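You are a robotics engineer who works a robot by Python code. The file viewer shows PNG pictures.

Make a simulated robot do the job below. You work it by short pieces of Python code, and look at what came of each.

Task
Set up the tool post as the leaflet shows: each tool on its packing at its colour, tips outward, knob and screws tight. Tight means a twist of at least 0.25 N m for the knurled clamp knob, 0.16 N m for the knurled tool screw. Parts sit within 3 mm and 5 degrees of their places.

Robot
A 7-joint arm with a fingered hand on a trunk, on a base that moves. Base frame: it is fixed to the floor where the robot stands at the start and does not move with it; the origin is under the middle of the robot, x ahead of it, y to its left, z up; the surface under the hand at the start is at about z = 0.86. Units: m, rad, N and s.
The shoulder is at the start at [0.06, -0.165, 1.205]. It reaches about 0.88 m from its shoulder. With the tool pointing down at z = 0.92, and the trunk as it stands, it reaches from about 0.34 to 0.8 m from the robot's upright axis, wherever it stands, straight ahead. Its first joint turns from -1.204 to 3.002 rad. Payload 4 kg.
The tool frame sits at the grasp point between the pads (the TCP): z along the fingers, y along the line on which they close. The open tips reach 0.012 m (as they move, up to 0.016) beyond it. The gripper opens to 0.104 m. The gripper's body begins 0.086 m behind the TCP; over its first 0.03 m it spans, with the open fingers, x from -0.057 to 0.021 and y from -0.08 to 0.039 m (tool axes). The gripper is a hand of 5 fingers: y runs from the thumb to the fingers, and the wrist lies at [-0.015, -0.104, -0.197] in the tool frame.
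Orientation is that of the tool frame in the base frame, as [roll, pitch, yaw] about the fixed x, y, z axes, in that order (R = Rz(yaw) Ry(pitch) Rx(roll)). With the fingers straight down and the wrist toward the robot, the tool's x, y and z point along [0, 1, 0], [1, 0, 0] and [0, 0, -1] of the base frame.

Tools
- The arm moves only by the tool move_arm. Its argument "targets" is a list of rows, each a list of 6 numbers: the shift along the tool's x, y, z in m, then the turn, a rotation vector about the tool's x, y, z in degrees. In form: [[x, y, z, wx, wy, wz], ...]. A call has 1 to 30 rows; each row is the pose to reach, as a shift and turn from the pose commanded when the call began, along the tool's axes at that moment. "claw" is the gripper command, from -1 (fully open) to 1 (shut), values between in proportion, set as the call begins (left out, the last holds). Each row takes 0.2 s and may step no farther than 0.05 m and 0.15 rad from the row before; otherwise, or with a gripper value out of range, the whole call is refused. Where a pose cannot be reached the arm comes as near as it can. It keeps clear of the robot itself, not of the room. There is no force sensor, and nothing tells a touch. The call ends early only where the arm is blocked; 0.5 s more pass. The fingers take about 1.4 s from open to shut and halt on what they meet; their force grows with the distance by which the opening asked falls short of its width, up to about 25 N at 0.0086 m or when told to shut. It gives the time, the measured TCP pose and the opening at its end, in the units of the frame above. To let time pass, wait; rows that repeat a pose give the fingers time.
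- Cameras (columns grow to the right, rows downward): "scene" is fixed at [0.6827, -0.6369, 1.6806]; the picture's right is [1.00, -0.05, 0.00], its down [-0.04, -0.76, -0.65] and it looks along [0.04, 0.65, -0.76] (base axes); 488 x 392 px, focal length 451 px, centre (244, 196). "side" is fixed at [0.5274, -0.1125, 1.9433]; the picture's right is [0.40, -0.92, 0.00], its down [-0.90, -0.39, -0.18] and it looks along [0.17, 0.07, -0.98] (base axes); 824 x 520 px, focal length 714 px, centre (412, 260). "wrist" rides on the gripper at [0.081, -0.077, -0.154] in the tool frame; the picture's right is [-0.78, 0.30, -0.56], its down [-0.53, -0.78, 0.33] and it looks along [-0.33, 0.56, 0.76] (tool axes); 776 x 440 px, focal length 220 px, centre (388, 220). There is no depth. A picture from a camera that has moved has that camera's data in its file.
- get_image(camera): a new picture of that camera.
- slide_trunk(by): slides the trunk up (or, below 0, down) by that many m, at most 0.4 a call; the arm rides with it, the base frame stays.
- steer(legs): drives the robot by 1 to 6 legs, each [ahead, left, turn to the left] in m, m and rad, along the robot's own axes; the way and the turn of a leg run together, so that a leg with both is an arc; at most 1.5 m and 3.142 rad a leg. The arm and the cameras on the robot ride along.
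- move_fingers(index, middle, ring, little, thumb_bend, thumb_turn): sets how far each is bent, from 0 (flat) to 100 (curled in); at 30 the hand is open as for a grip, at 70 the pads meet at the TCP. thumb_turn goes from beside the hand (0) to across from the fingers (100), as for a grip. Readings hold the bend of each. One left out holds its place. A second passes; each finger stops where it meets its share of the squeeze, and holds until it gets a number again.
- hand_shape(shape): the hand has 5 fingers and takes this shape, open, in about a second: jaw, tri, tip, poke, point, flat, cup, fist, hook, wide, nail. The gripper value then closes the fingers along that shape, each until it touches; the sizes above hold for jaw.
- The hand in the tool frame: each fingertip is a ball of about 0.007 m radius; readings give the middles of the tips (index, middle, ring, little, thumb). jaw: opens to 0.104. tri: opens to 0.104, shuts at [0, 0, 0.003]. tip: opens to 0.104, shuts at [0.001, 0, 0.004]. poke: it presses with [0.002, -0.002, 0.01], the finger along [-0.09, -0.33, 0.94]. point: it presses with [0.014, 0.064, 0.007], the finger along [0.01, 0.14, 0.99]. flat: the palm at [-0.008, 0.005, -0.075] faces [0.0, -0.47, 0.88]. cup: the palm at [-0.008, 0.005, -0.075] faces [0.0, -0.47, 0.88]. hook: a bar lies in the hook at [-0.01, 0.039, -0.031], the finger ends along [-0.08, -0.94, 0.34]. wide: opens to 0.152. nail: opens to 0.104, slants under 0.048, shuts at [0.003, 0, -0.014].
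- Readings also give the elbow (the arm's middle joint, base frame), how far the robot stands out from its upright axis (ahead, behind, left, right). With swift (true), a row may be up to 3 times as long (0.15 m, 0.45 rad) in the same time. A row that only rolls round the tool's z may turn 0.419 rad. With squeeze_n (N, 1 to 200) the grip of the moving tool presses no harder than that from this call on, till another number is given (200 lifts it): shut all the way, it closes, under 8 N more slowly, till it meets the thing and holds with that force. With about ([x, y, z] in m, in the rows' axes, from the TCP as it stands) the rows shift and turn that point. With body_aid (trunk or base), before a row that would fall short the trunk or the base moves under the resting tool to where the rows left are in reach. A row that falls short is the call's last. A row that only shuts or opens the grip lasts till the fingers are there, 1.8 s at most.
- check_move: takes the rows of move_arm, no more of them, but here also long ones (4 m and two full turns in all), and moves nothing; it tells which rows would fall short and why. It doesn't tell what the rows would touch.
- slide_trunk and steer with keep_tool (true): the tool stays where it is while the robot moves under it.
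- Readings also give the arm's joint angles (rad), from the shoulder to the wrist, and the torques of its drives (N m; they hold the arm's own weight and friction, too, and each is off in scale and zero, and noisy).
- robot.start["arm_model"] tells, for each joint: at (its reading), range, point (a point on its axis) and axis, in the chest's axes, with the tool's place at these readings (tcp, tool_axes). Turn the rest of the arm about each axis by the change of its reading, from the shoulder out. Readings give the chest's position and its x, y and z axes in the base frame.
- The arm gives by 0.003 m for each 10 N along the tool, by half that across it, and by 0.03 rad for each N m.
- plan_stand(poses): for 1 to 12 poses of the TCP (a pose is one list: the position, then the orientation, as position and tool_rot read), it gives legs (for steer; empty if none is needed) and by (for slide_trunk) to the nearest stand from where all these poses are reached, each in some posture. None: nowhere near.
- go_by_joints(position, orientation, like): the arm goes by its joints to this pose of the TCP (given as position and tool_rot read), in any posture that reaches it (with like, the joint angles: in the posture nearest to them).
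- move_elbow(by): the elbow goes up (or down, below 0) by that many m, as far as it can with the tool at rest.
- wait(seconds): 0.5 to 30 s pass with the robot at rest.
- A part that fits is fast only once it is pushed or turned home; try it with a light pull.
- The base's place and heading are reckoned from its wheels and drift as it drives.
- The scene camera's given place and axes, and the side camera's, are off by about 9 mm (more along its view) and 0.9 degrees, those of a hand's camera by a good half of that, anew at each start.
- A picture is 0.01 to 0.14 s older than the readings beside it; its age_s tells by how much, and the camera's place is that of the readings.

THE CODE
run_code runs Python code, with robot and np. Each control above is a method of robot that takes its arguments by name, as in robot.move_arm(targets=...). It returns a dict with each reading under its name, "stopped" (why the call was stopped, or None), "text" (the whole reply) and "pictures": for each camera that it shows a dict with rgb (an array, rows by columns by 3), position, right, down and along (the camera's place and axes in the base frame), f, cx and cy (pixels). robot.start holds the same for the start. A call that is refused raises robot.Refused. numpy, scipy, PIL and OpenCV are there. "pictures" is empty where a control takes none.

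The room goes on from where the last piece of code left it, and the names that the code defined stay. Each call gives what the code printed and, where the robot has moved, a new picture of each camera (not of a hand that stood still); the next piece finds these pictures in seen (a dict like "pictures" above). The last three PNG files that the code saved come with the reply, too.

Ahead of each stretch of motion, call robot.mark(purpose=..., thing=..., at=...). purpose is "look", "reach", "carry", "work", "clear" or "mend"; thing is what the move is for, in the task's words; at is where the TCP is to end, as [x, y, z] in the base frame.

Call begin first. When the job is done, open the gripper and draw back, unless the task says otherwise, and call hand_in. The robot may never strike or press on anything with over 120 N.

Request:
begin()

```text
The code runs in /workdir/runs/start0.
t: 0.0
position: [0.5119, -0.1024, 1.1961]
tool_rot: [-3.14, -0.001, 1.571]
width: 0.1036
shape: jaw
bend: [30.0, 30.0, 30.0, 30.0, 30.0, 97.0]
fingertips: [[0.0054, 0.0583, 0.0033], [-0.0112, 0.0584, 0.0033], [-0.0281, 0.0588, -0.001], [-0.0424, 0.0571, -0.0189], [0.0003, -0.0584, 0.0024]]
joint angles: [1.599, 0.714, -0.979, 1.981, -1.944, 1.878, -2.073]
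joint torques: [13.21, 0.94, 7.42, -0.75, -0.26, -0.49, 0.1]
elbow: [0.328, -0.3755, 1.2249]
trunk travel left (down, up): [-0.7, 0.21]
robot x, y, heading: [0.0012, -0.0028, 0.001]
stands out: [0.588, 0.24, 0.24, 0.455]
chest position: [0.0031, -0.0038, 1.2054]
chest axes: [[1.0, 0.0, -0.0026], [0.0, 1.0, 0.0024], [0.0026, -0.0024, 1.0]]
at 0 s; pictures: scene, wrist, side
```

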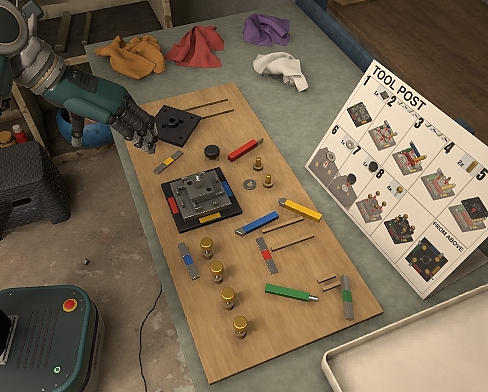

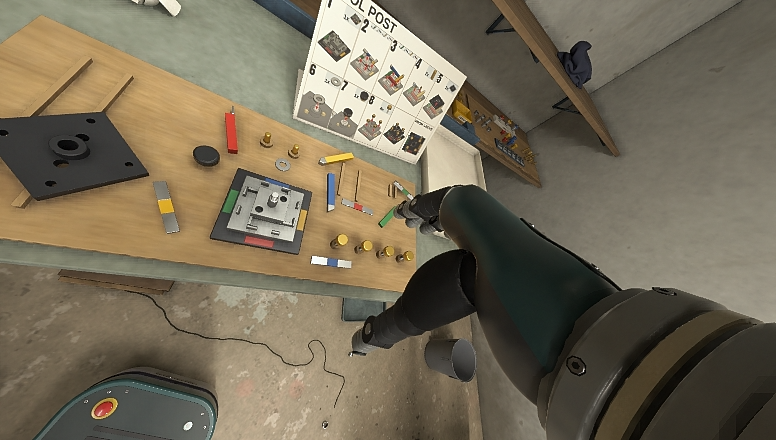

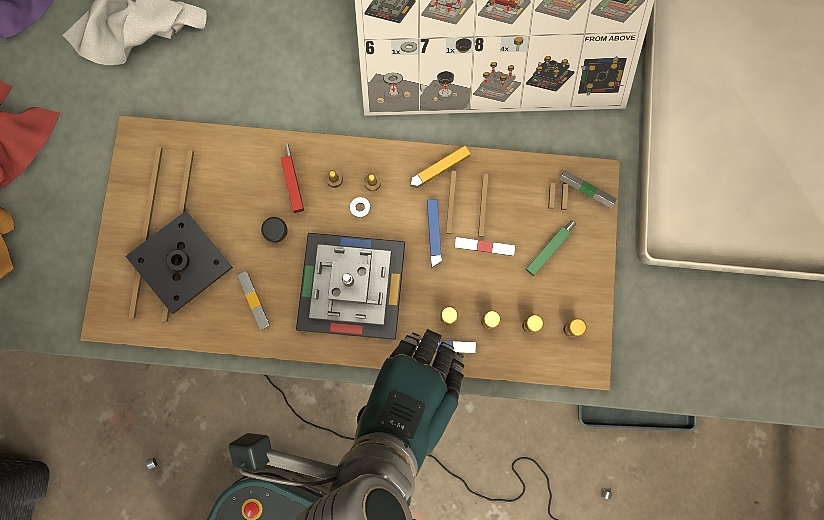

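```python
from PIL import Image
import cv2, os, json
print(robot.start.keys())
print(robot.start['arm_model'])
P=robot.start['pictures']
for k,v in P.items():
    print(k,{a:b for a,b in v.items() if a!='rgb'}, v['rgb'].shape)
def crop(p,box,s,name):
    im=Image.fromarray(np.asarray(p['rgb']).astype(np.uint8)).crop(box)
    im=im.resize((int(im.width*s),int(im.height*s)),Image.LANCZOS); im.save(name)
crop(P['scene'],(295,50,488,310),5,'a.png')
crop(P['side'],(350,0,670,125),4.5,'b.png')
crop(P['wrist'],(285,0,475,170),6,'c.png')
print(os.getcwd(), os.listdir('.'))
```

```text
dict_keys(['stopped', 'text', 't', 'position', 'tool_rot', 'width', 'shape', 'bend', 'fingertips', 'joint angles', 'joint torques', 'elbow', 'trunk travel left (down, up)', 'robot x, y, heading', 'stands out', 'chest position', 'chest axes', 'pictures', 'arm_model'])
{'at': [1.59855, 0.71454, -0.9793, 1.98043, -1.9443, 1.8778, -2.07328], 'range': [[-1.15192, 2.96706], [-0.40143, 2.56563], [-2.56563, 2.56563], [0.03491, 2.51327], [-2.86234, 2.86234], [-2.00713, 2.00713], [-3.00197, 3.00197]], 'point': [[0.0569, -0.0921, 0.0003], [0.0569, -0.1621, 0.0004], [0.1339, -0.2289, 0.003], [0.3241, -0.3723, 0.0202], [0.3609, -0.2936, 0.078], [0.4006, -0.1114, 0.1901], [0.4339, -0.1115, 0.1463]], 'axis': [[0.0, -1.0, 0.0024], [0.0304, -0.0024, -0.9995], [0.755, -0.6552, 0.0245], [-0.3904, -0.4192, 0.8197], [0.1826, 0.8374, 0.5152], [-0.6977, 0.4796, -0.5322], [0.6052, -0.003, -0.796]], 'slides': [False, False, False, False, False, False, False], 'tcp': [0.5059, -0.0971, -0.0067], 'tool_axes': [[0.0, 1.0, -0.0038], [1.0, 0.0, 0.0043], [0.0043, -0.0038, -1.0]]}
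scene {'position': array([ 0.6827, -0.6369,  1.6806]), 'right': array([ 0.9985, -0.0547,  0.    ]), 'down': array([-0.0417, -0.7611, -0.6473]), 'along': array([ 0.0354,  0.6463, -0.7622]), 'f': 450.6, 'cx': 244.0, 'cy': 196.0, 'age_s': 0.022} (392, 488, 3)
wrist {'position': array([ 0.4353, -0.0214,  1.3482]), 'right': array([ 0.2961, -0.7767,  0.5559]), 'down': array([-0.7773, -0.5341, -0.3323]), 'along': array([ 0.5551, -0.3336, -0.762 ]), 'f': 219.5, 'cx': 388.0, 'cy': 220.0, 'age_s': 0.027} (440, 776, 3)
side {'position': array([ 0.5274, -0.1125,  1.9433]), 'right': array([ 0.395 , -0.9187,  0.    ]), 'down': array([-0.9028, -0.3882, -0.185 ]), 'along': array([ 0.17  ,  0.0731, -0.9827]), 'f': 714.3, 'cx': 412.0, 'cy': 260.0, 'age_s': 0.021} (520, 824, 3)
/workdir/runs/start0 ['now.json', '.link', '.new', 'a.png', '.mark', 'c.png', '.shown', 'printed.txt', 'pics', 'b.png']
at 0 s; pictures: a.png, b.png, c.png
```

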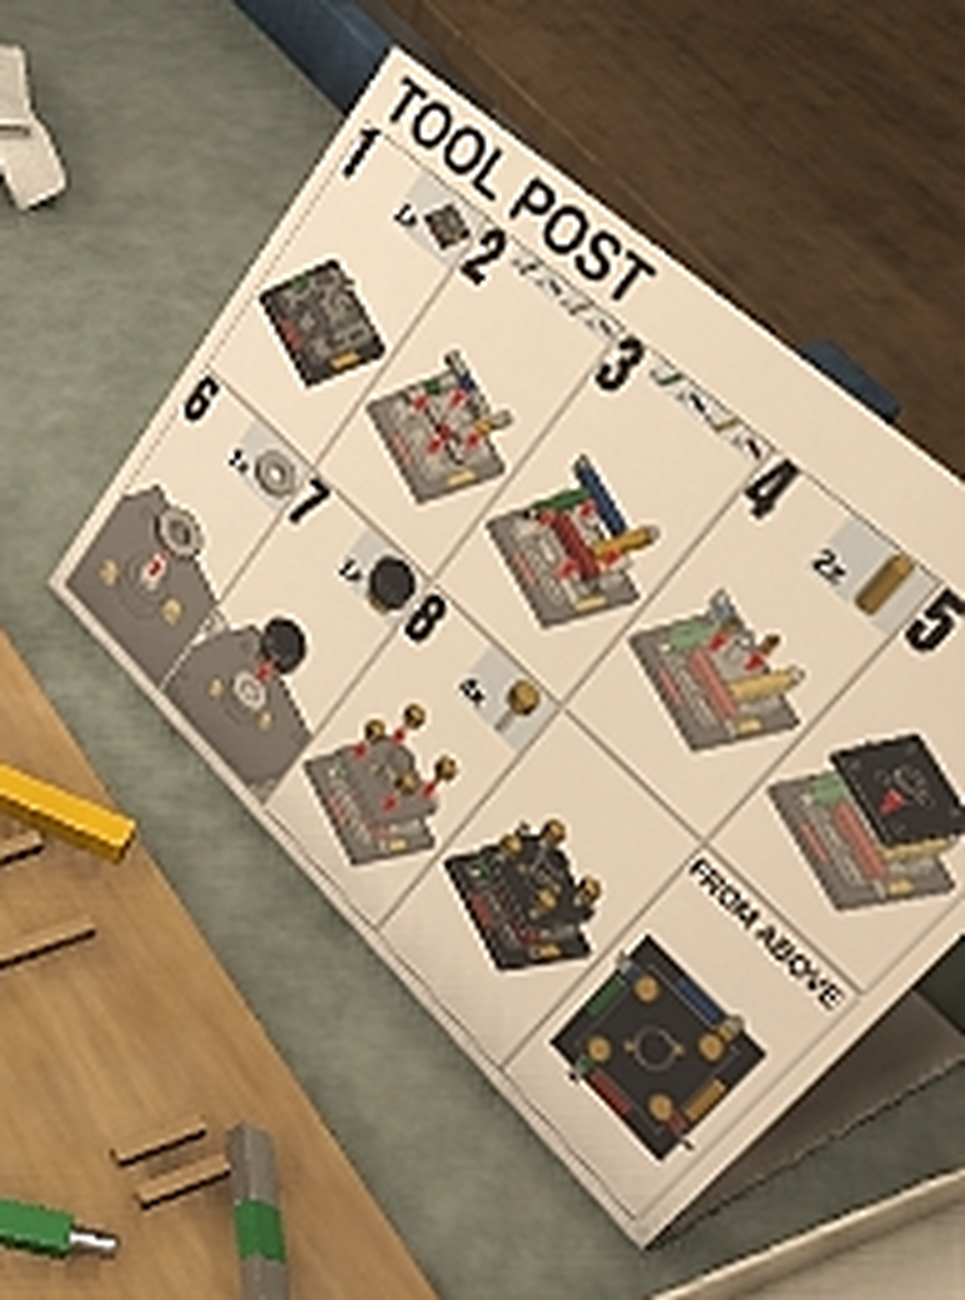

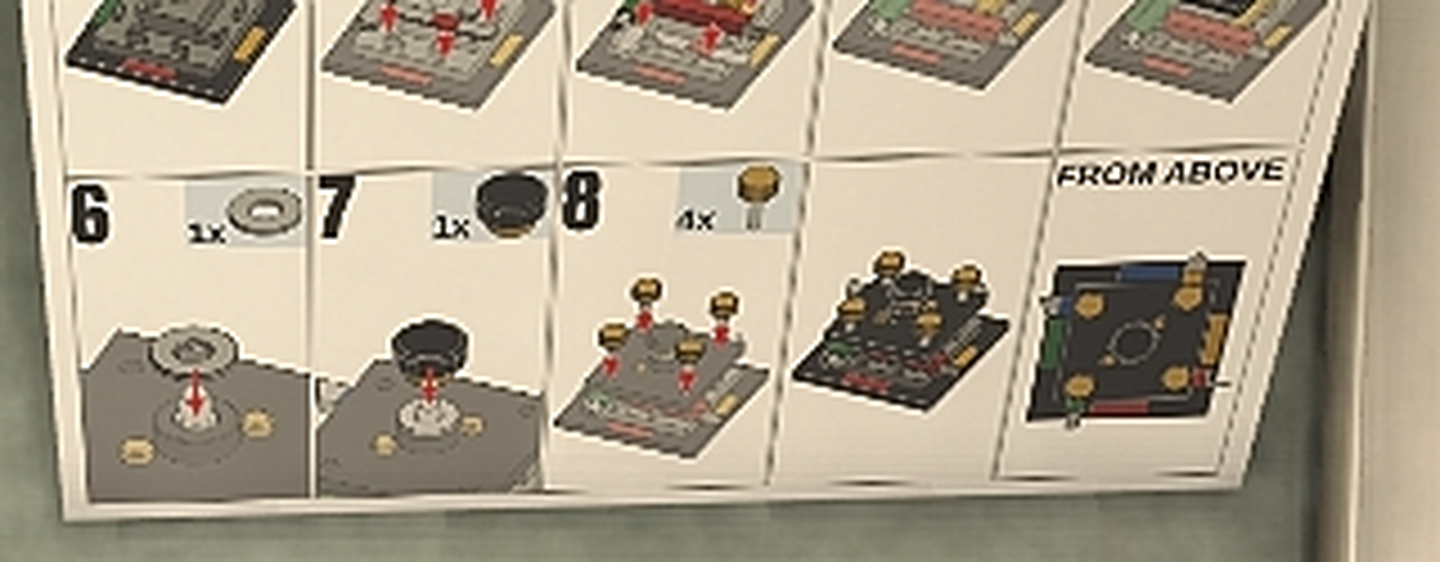

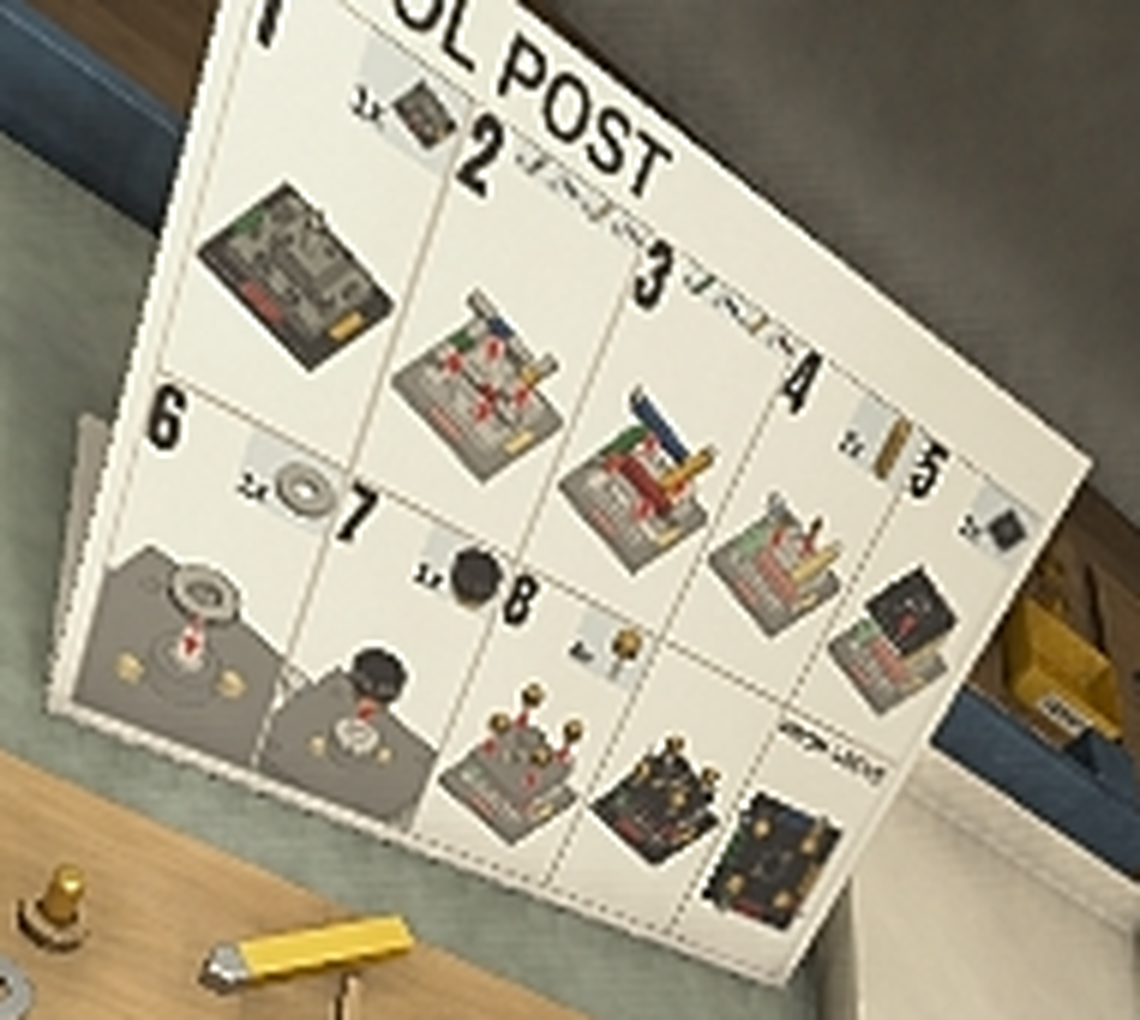

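```python
def avg(cam,n=8):
    L=[robot.get_image(camera=cam)['pictures'][cam] for i in range(n)]
    p=dict(L[-1]); p['rgb']=np.mean([l['rgb'].astype(float) for l in L],0).round().astype(np.uint8)
    return p
S0=avg('side'); C0=avg('scene'); W0=avg('wrist')
crop(S0,(110,130,420,350),4.5,'a.png')
crop(S0,(400,130,630,370),5.5,'b.png')
crop(C0,(140,90,370,350),5,'c.png')
```

```text
at 0 s; pictures: a.png, b.png, c.png
```

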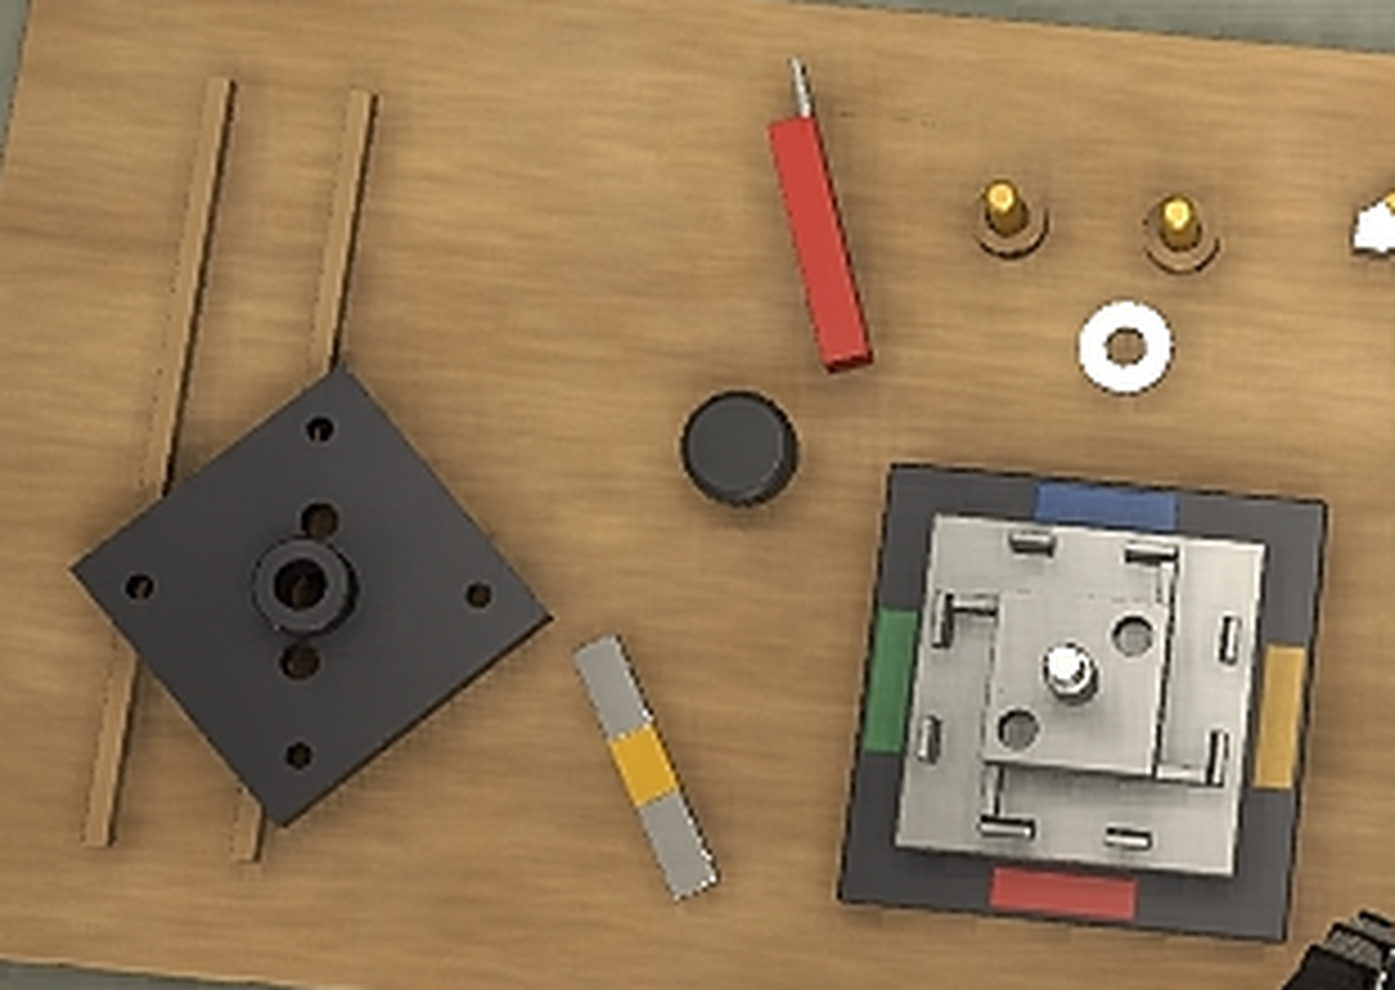

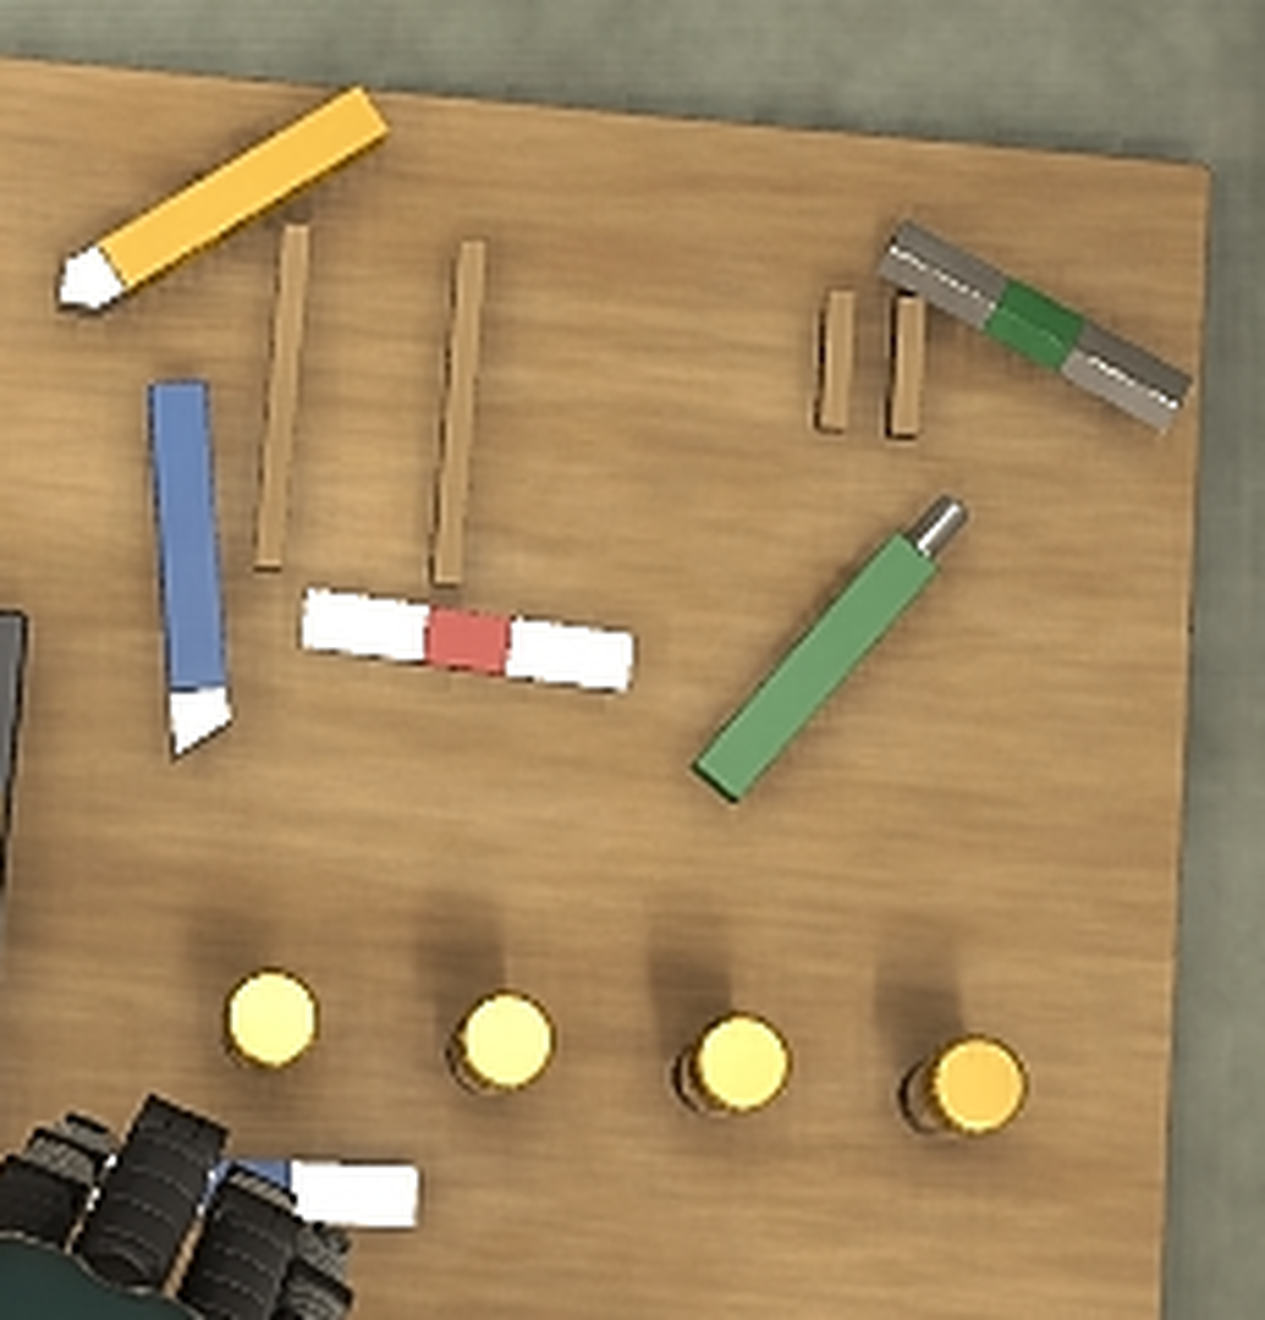

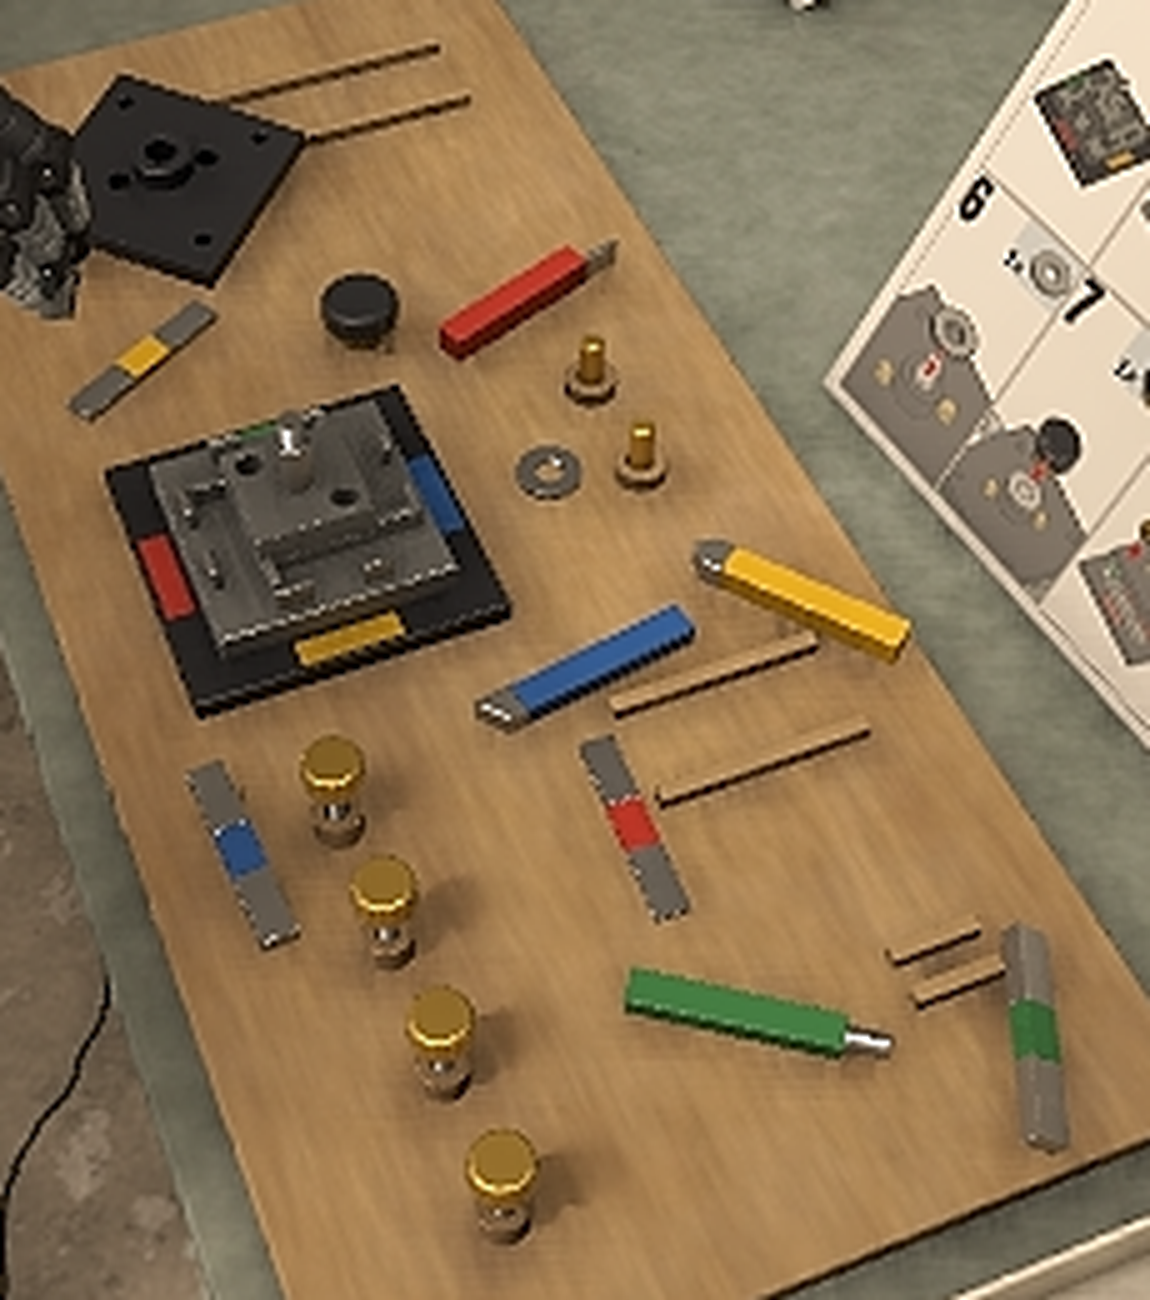

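```python
crop(W0,(190,100,430,280),6,'a.png')
crop(W0,(0,40,250,250),5.5,'b.png')
crop(S0,(290,220,415,345),10,'c.png')
```

```text
at 0 s; pictures: a.png, b.png, c.png
```

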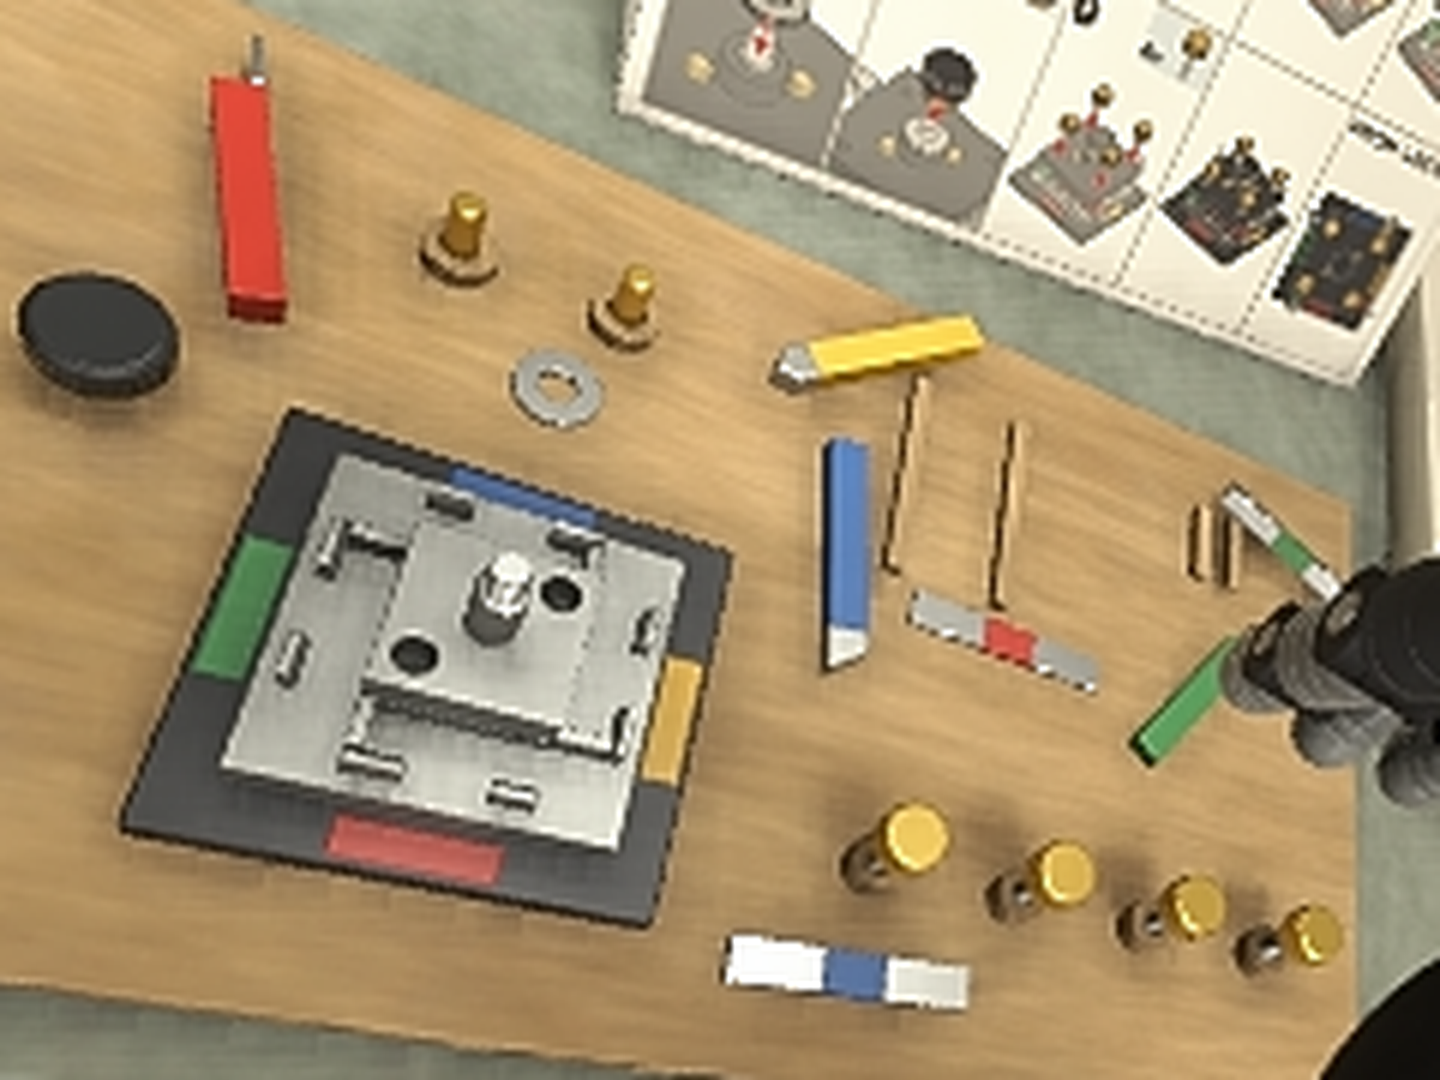

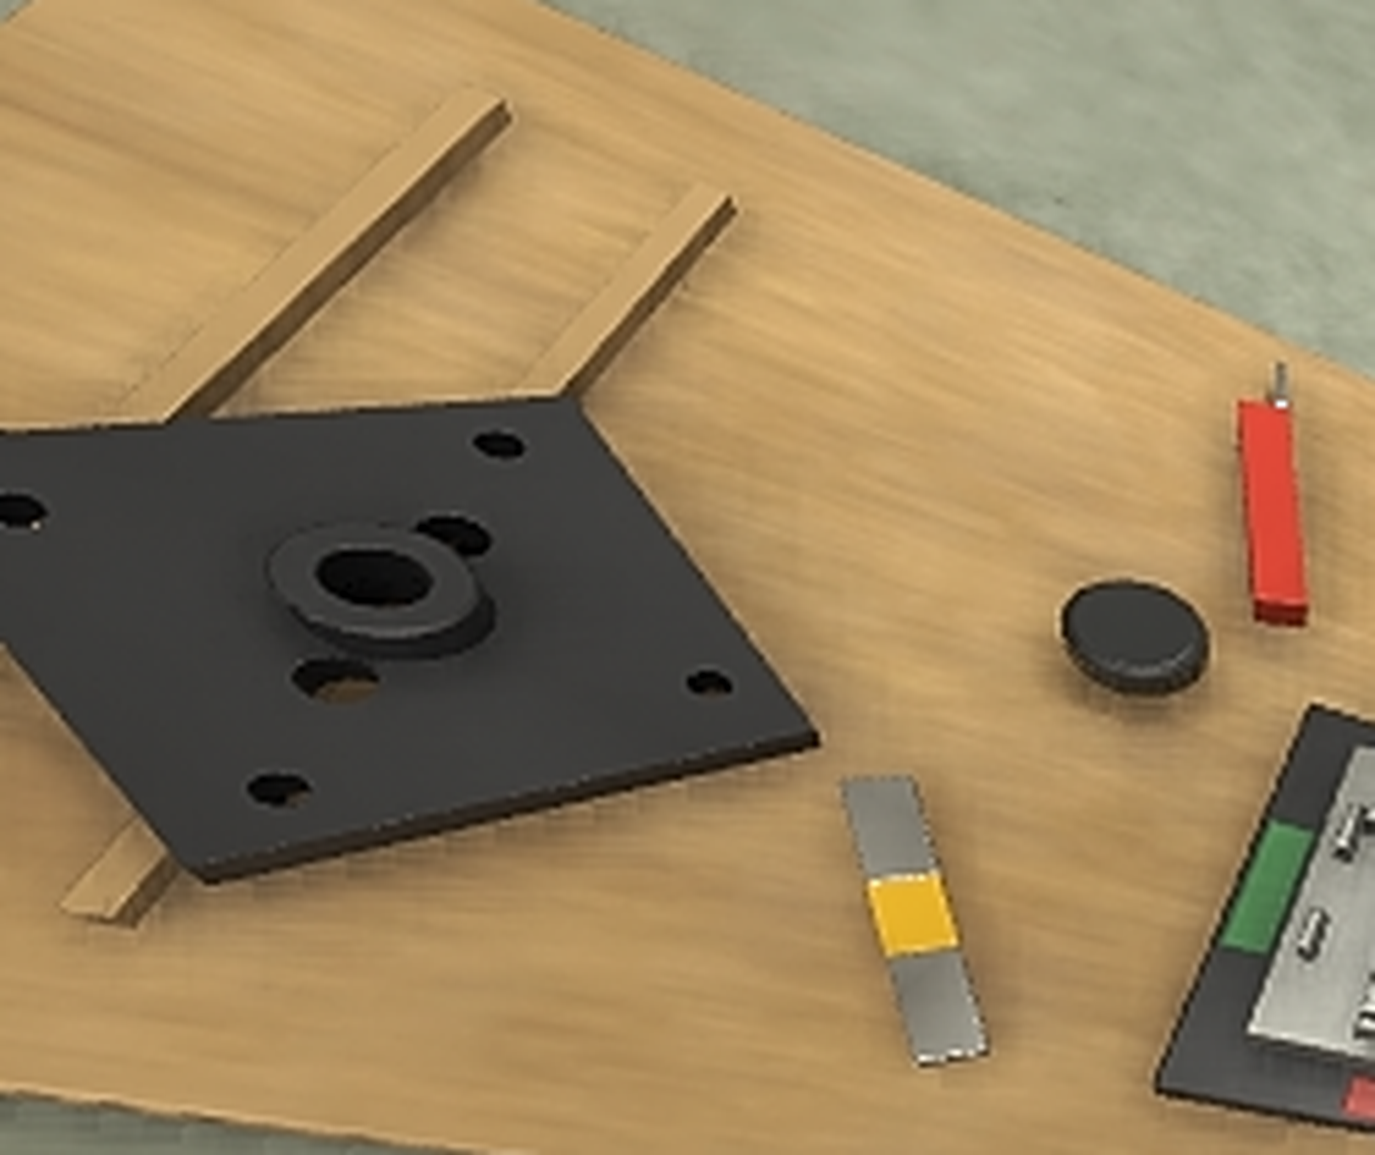

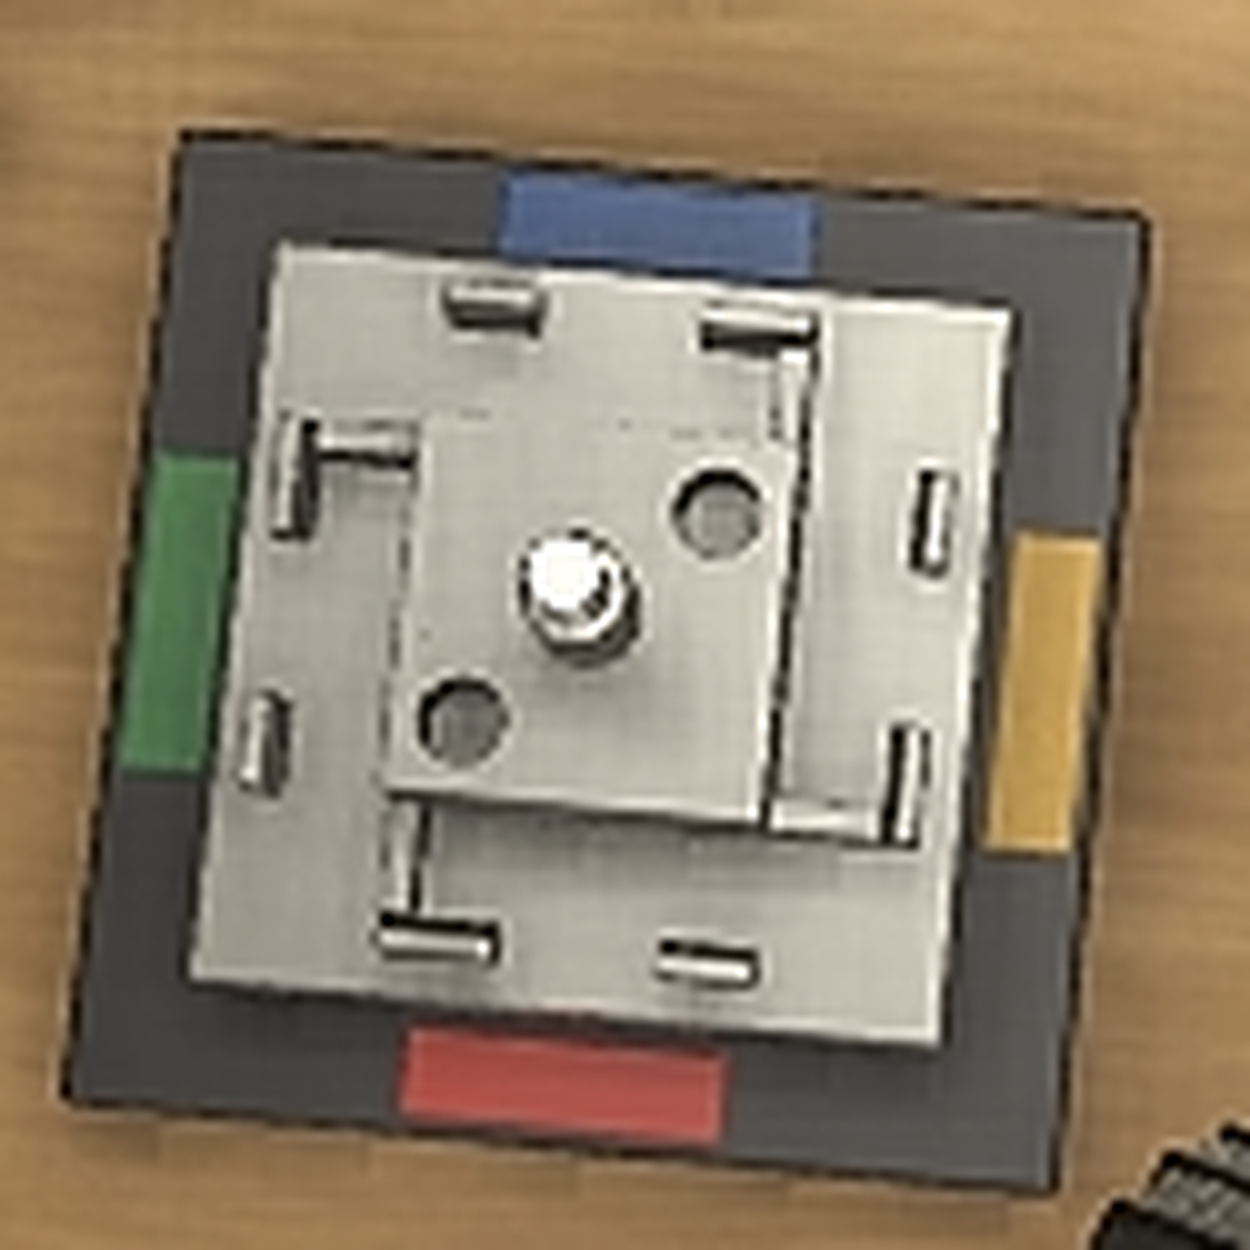

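```python
import time
def cr(p,box,s,m=Image.BICUBIC):
    im=Image.fromarray(np.asarray(p['rgb']).astype(np.uint8)).crop(box)
    return im.resize((int(im.width*s),int(im.height*s)),m)
def tile(ims,name,cols=None):
    cols=cols or len(ims); rows=(len(ims)+cols-1)//cols
    w=max(i.width for i in ims); h=max(i.height for i in ims)
    o=Image.new('RGB',(w*cols,h*rows))
    for k,i in enumerate(ims): o.paste(i,((k%cols)*w,(k//cols)*h))
    o.save(name)
tile([cr(S0,(545,160,625,220),7),cr(C0,(310,268,370,328),7),cr(W0,(380,170,430,215),9.5)],'a.png')
tile([cr(S0,(570,50,635,105),11),cr(C0,(398,230,456,288),11)],'b.png')
tile([cr(C0,(360,110,435,185),10),cr(W0,(342,40,412,105),10)],'c.png')
```

```text
at 0 s; pictures: a.png, b.png, c.png
```

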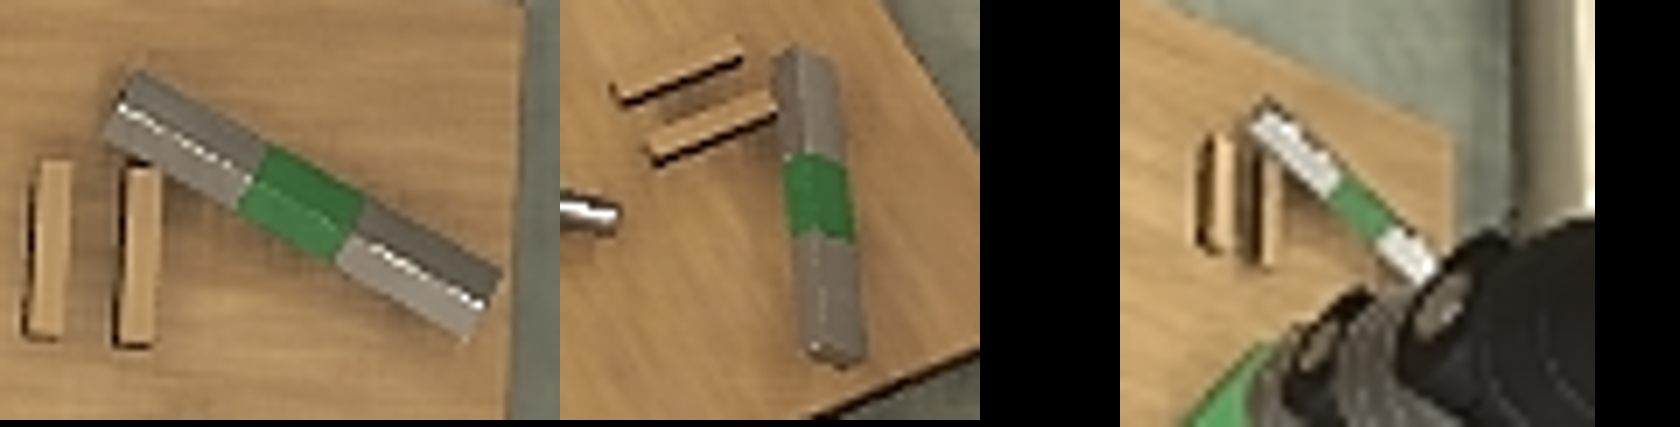

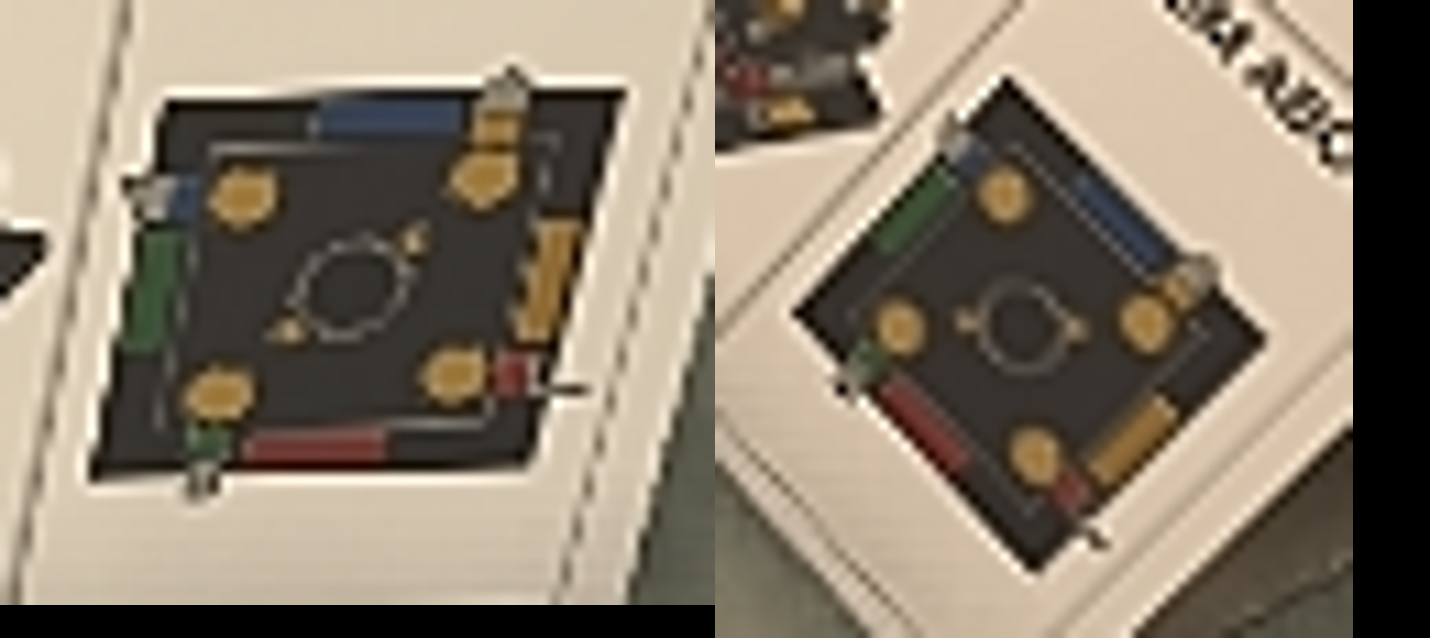

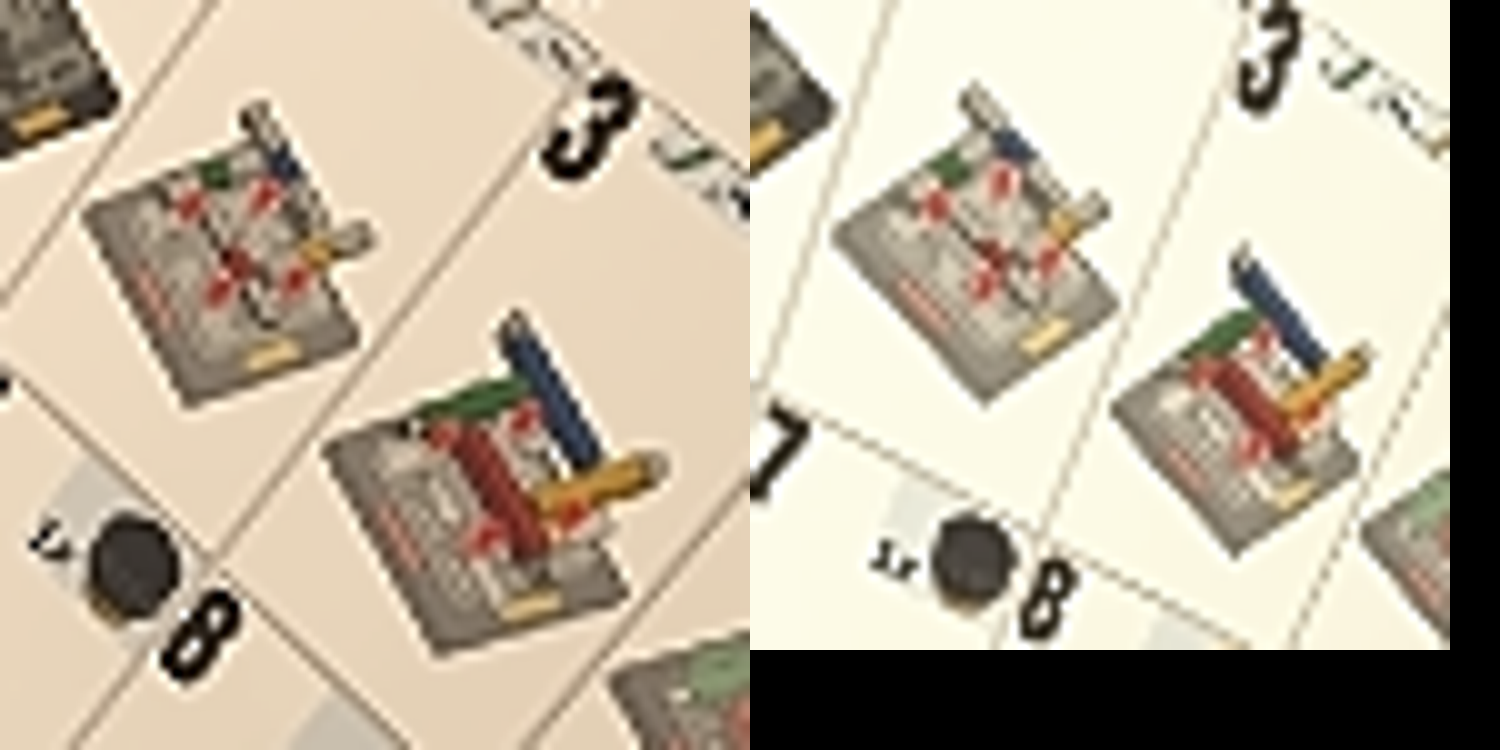

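```python
from PIL import ImageDraw
def crg(p,box,s,step=5,m=Image.BICUBIC,gamma=1.0):
    q=dict(p); q['rgb']=(255*(np.asarray(p['rgb'])/255.)**gamma).astype(np.uint8)
    im=cr(q,box,s,m); d=ImageDraw.Draw(im)
    for u in range((box[0]//step+1)*step,box[2],step):
        x=(u-box[0])*s; d.line([(x,0),(x,8)],fill=(0,255,255)); d.text((x+2,8),str(u),fill=(0,255,255))
    for v in range((box[1]//step+1)*step,box[3],step):
        y=(v-box[1])*s; d.line([(0,y),(8,y)],fill=(0,255,255)); d.text((10,y-5),str(v),fill=(0,255,255))
    return im
crg(C0,(155,160,250,240),14,gamma=0.7).save('a.png')
crg(W0,(205,160,320,260),12).save('b.png')
```

```text
at 0 s; pictures: a.png, b.png
```

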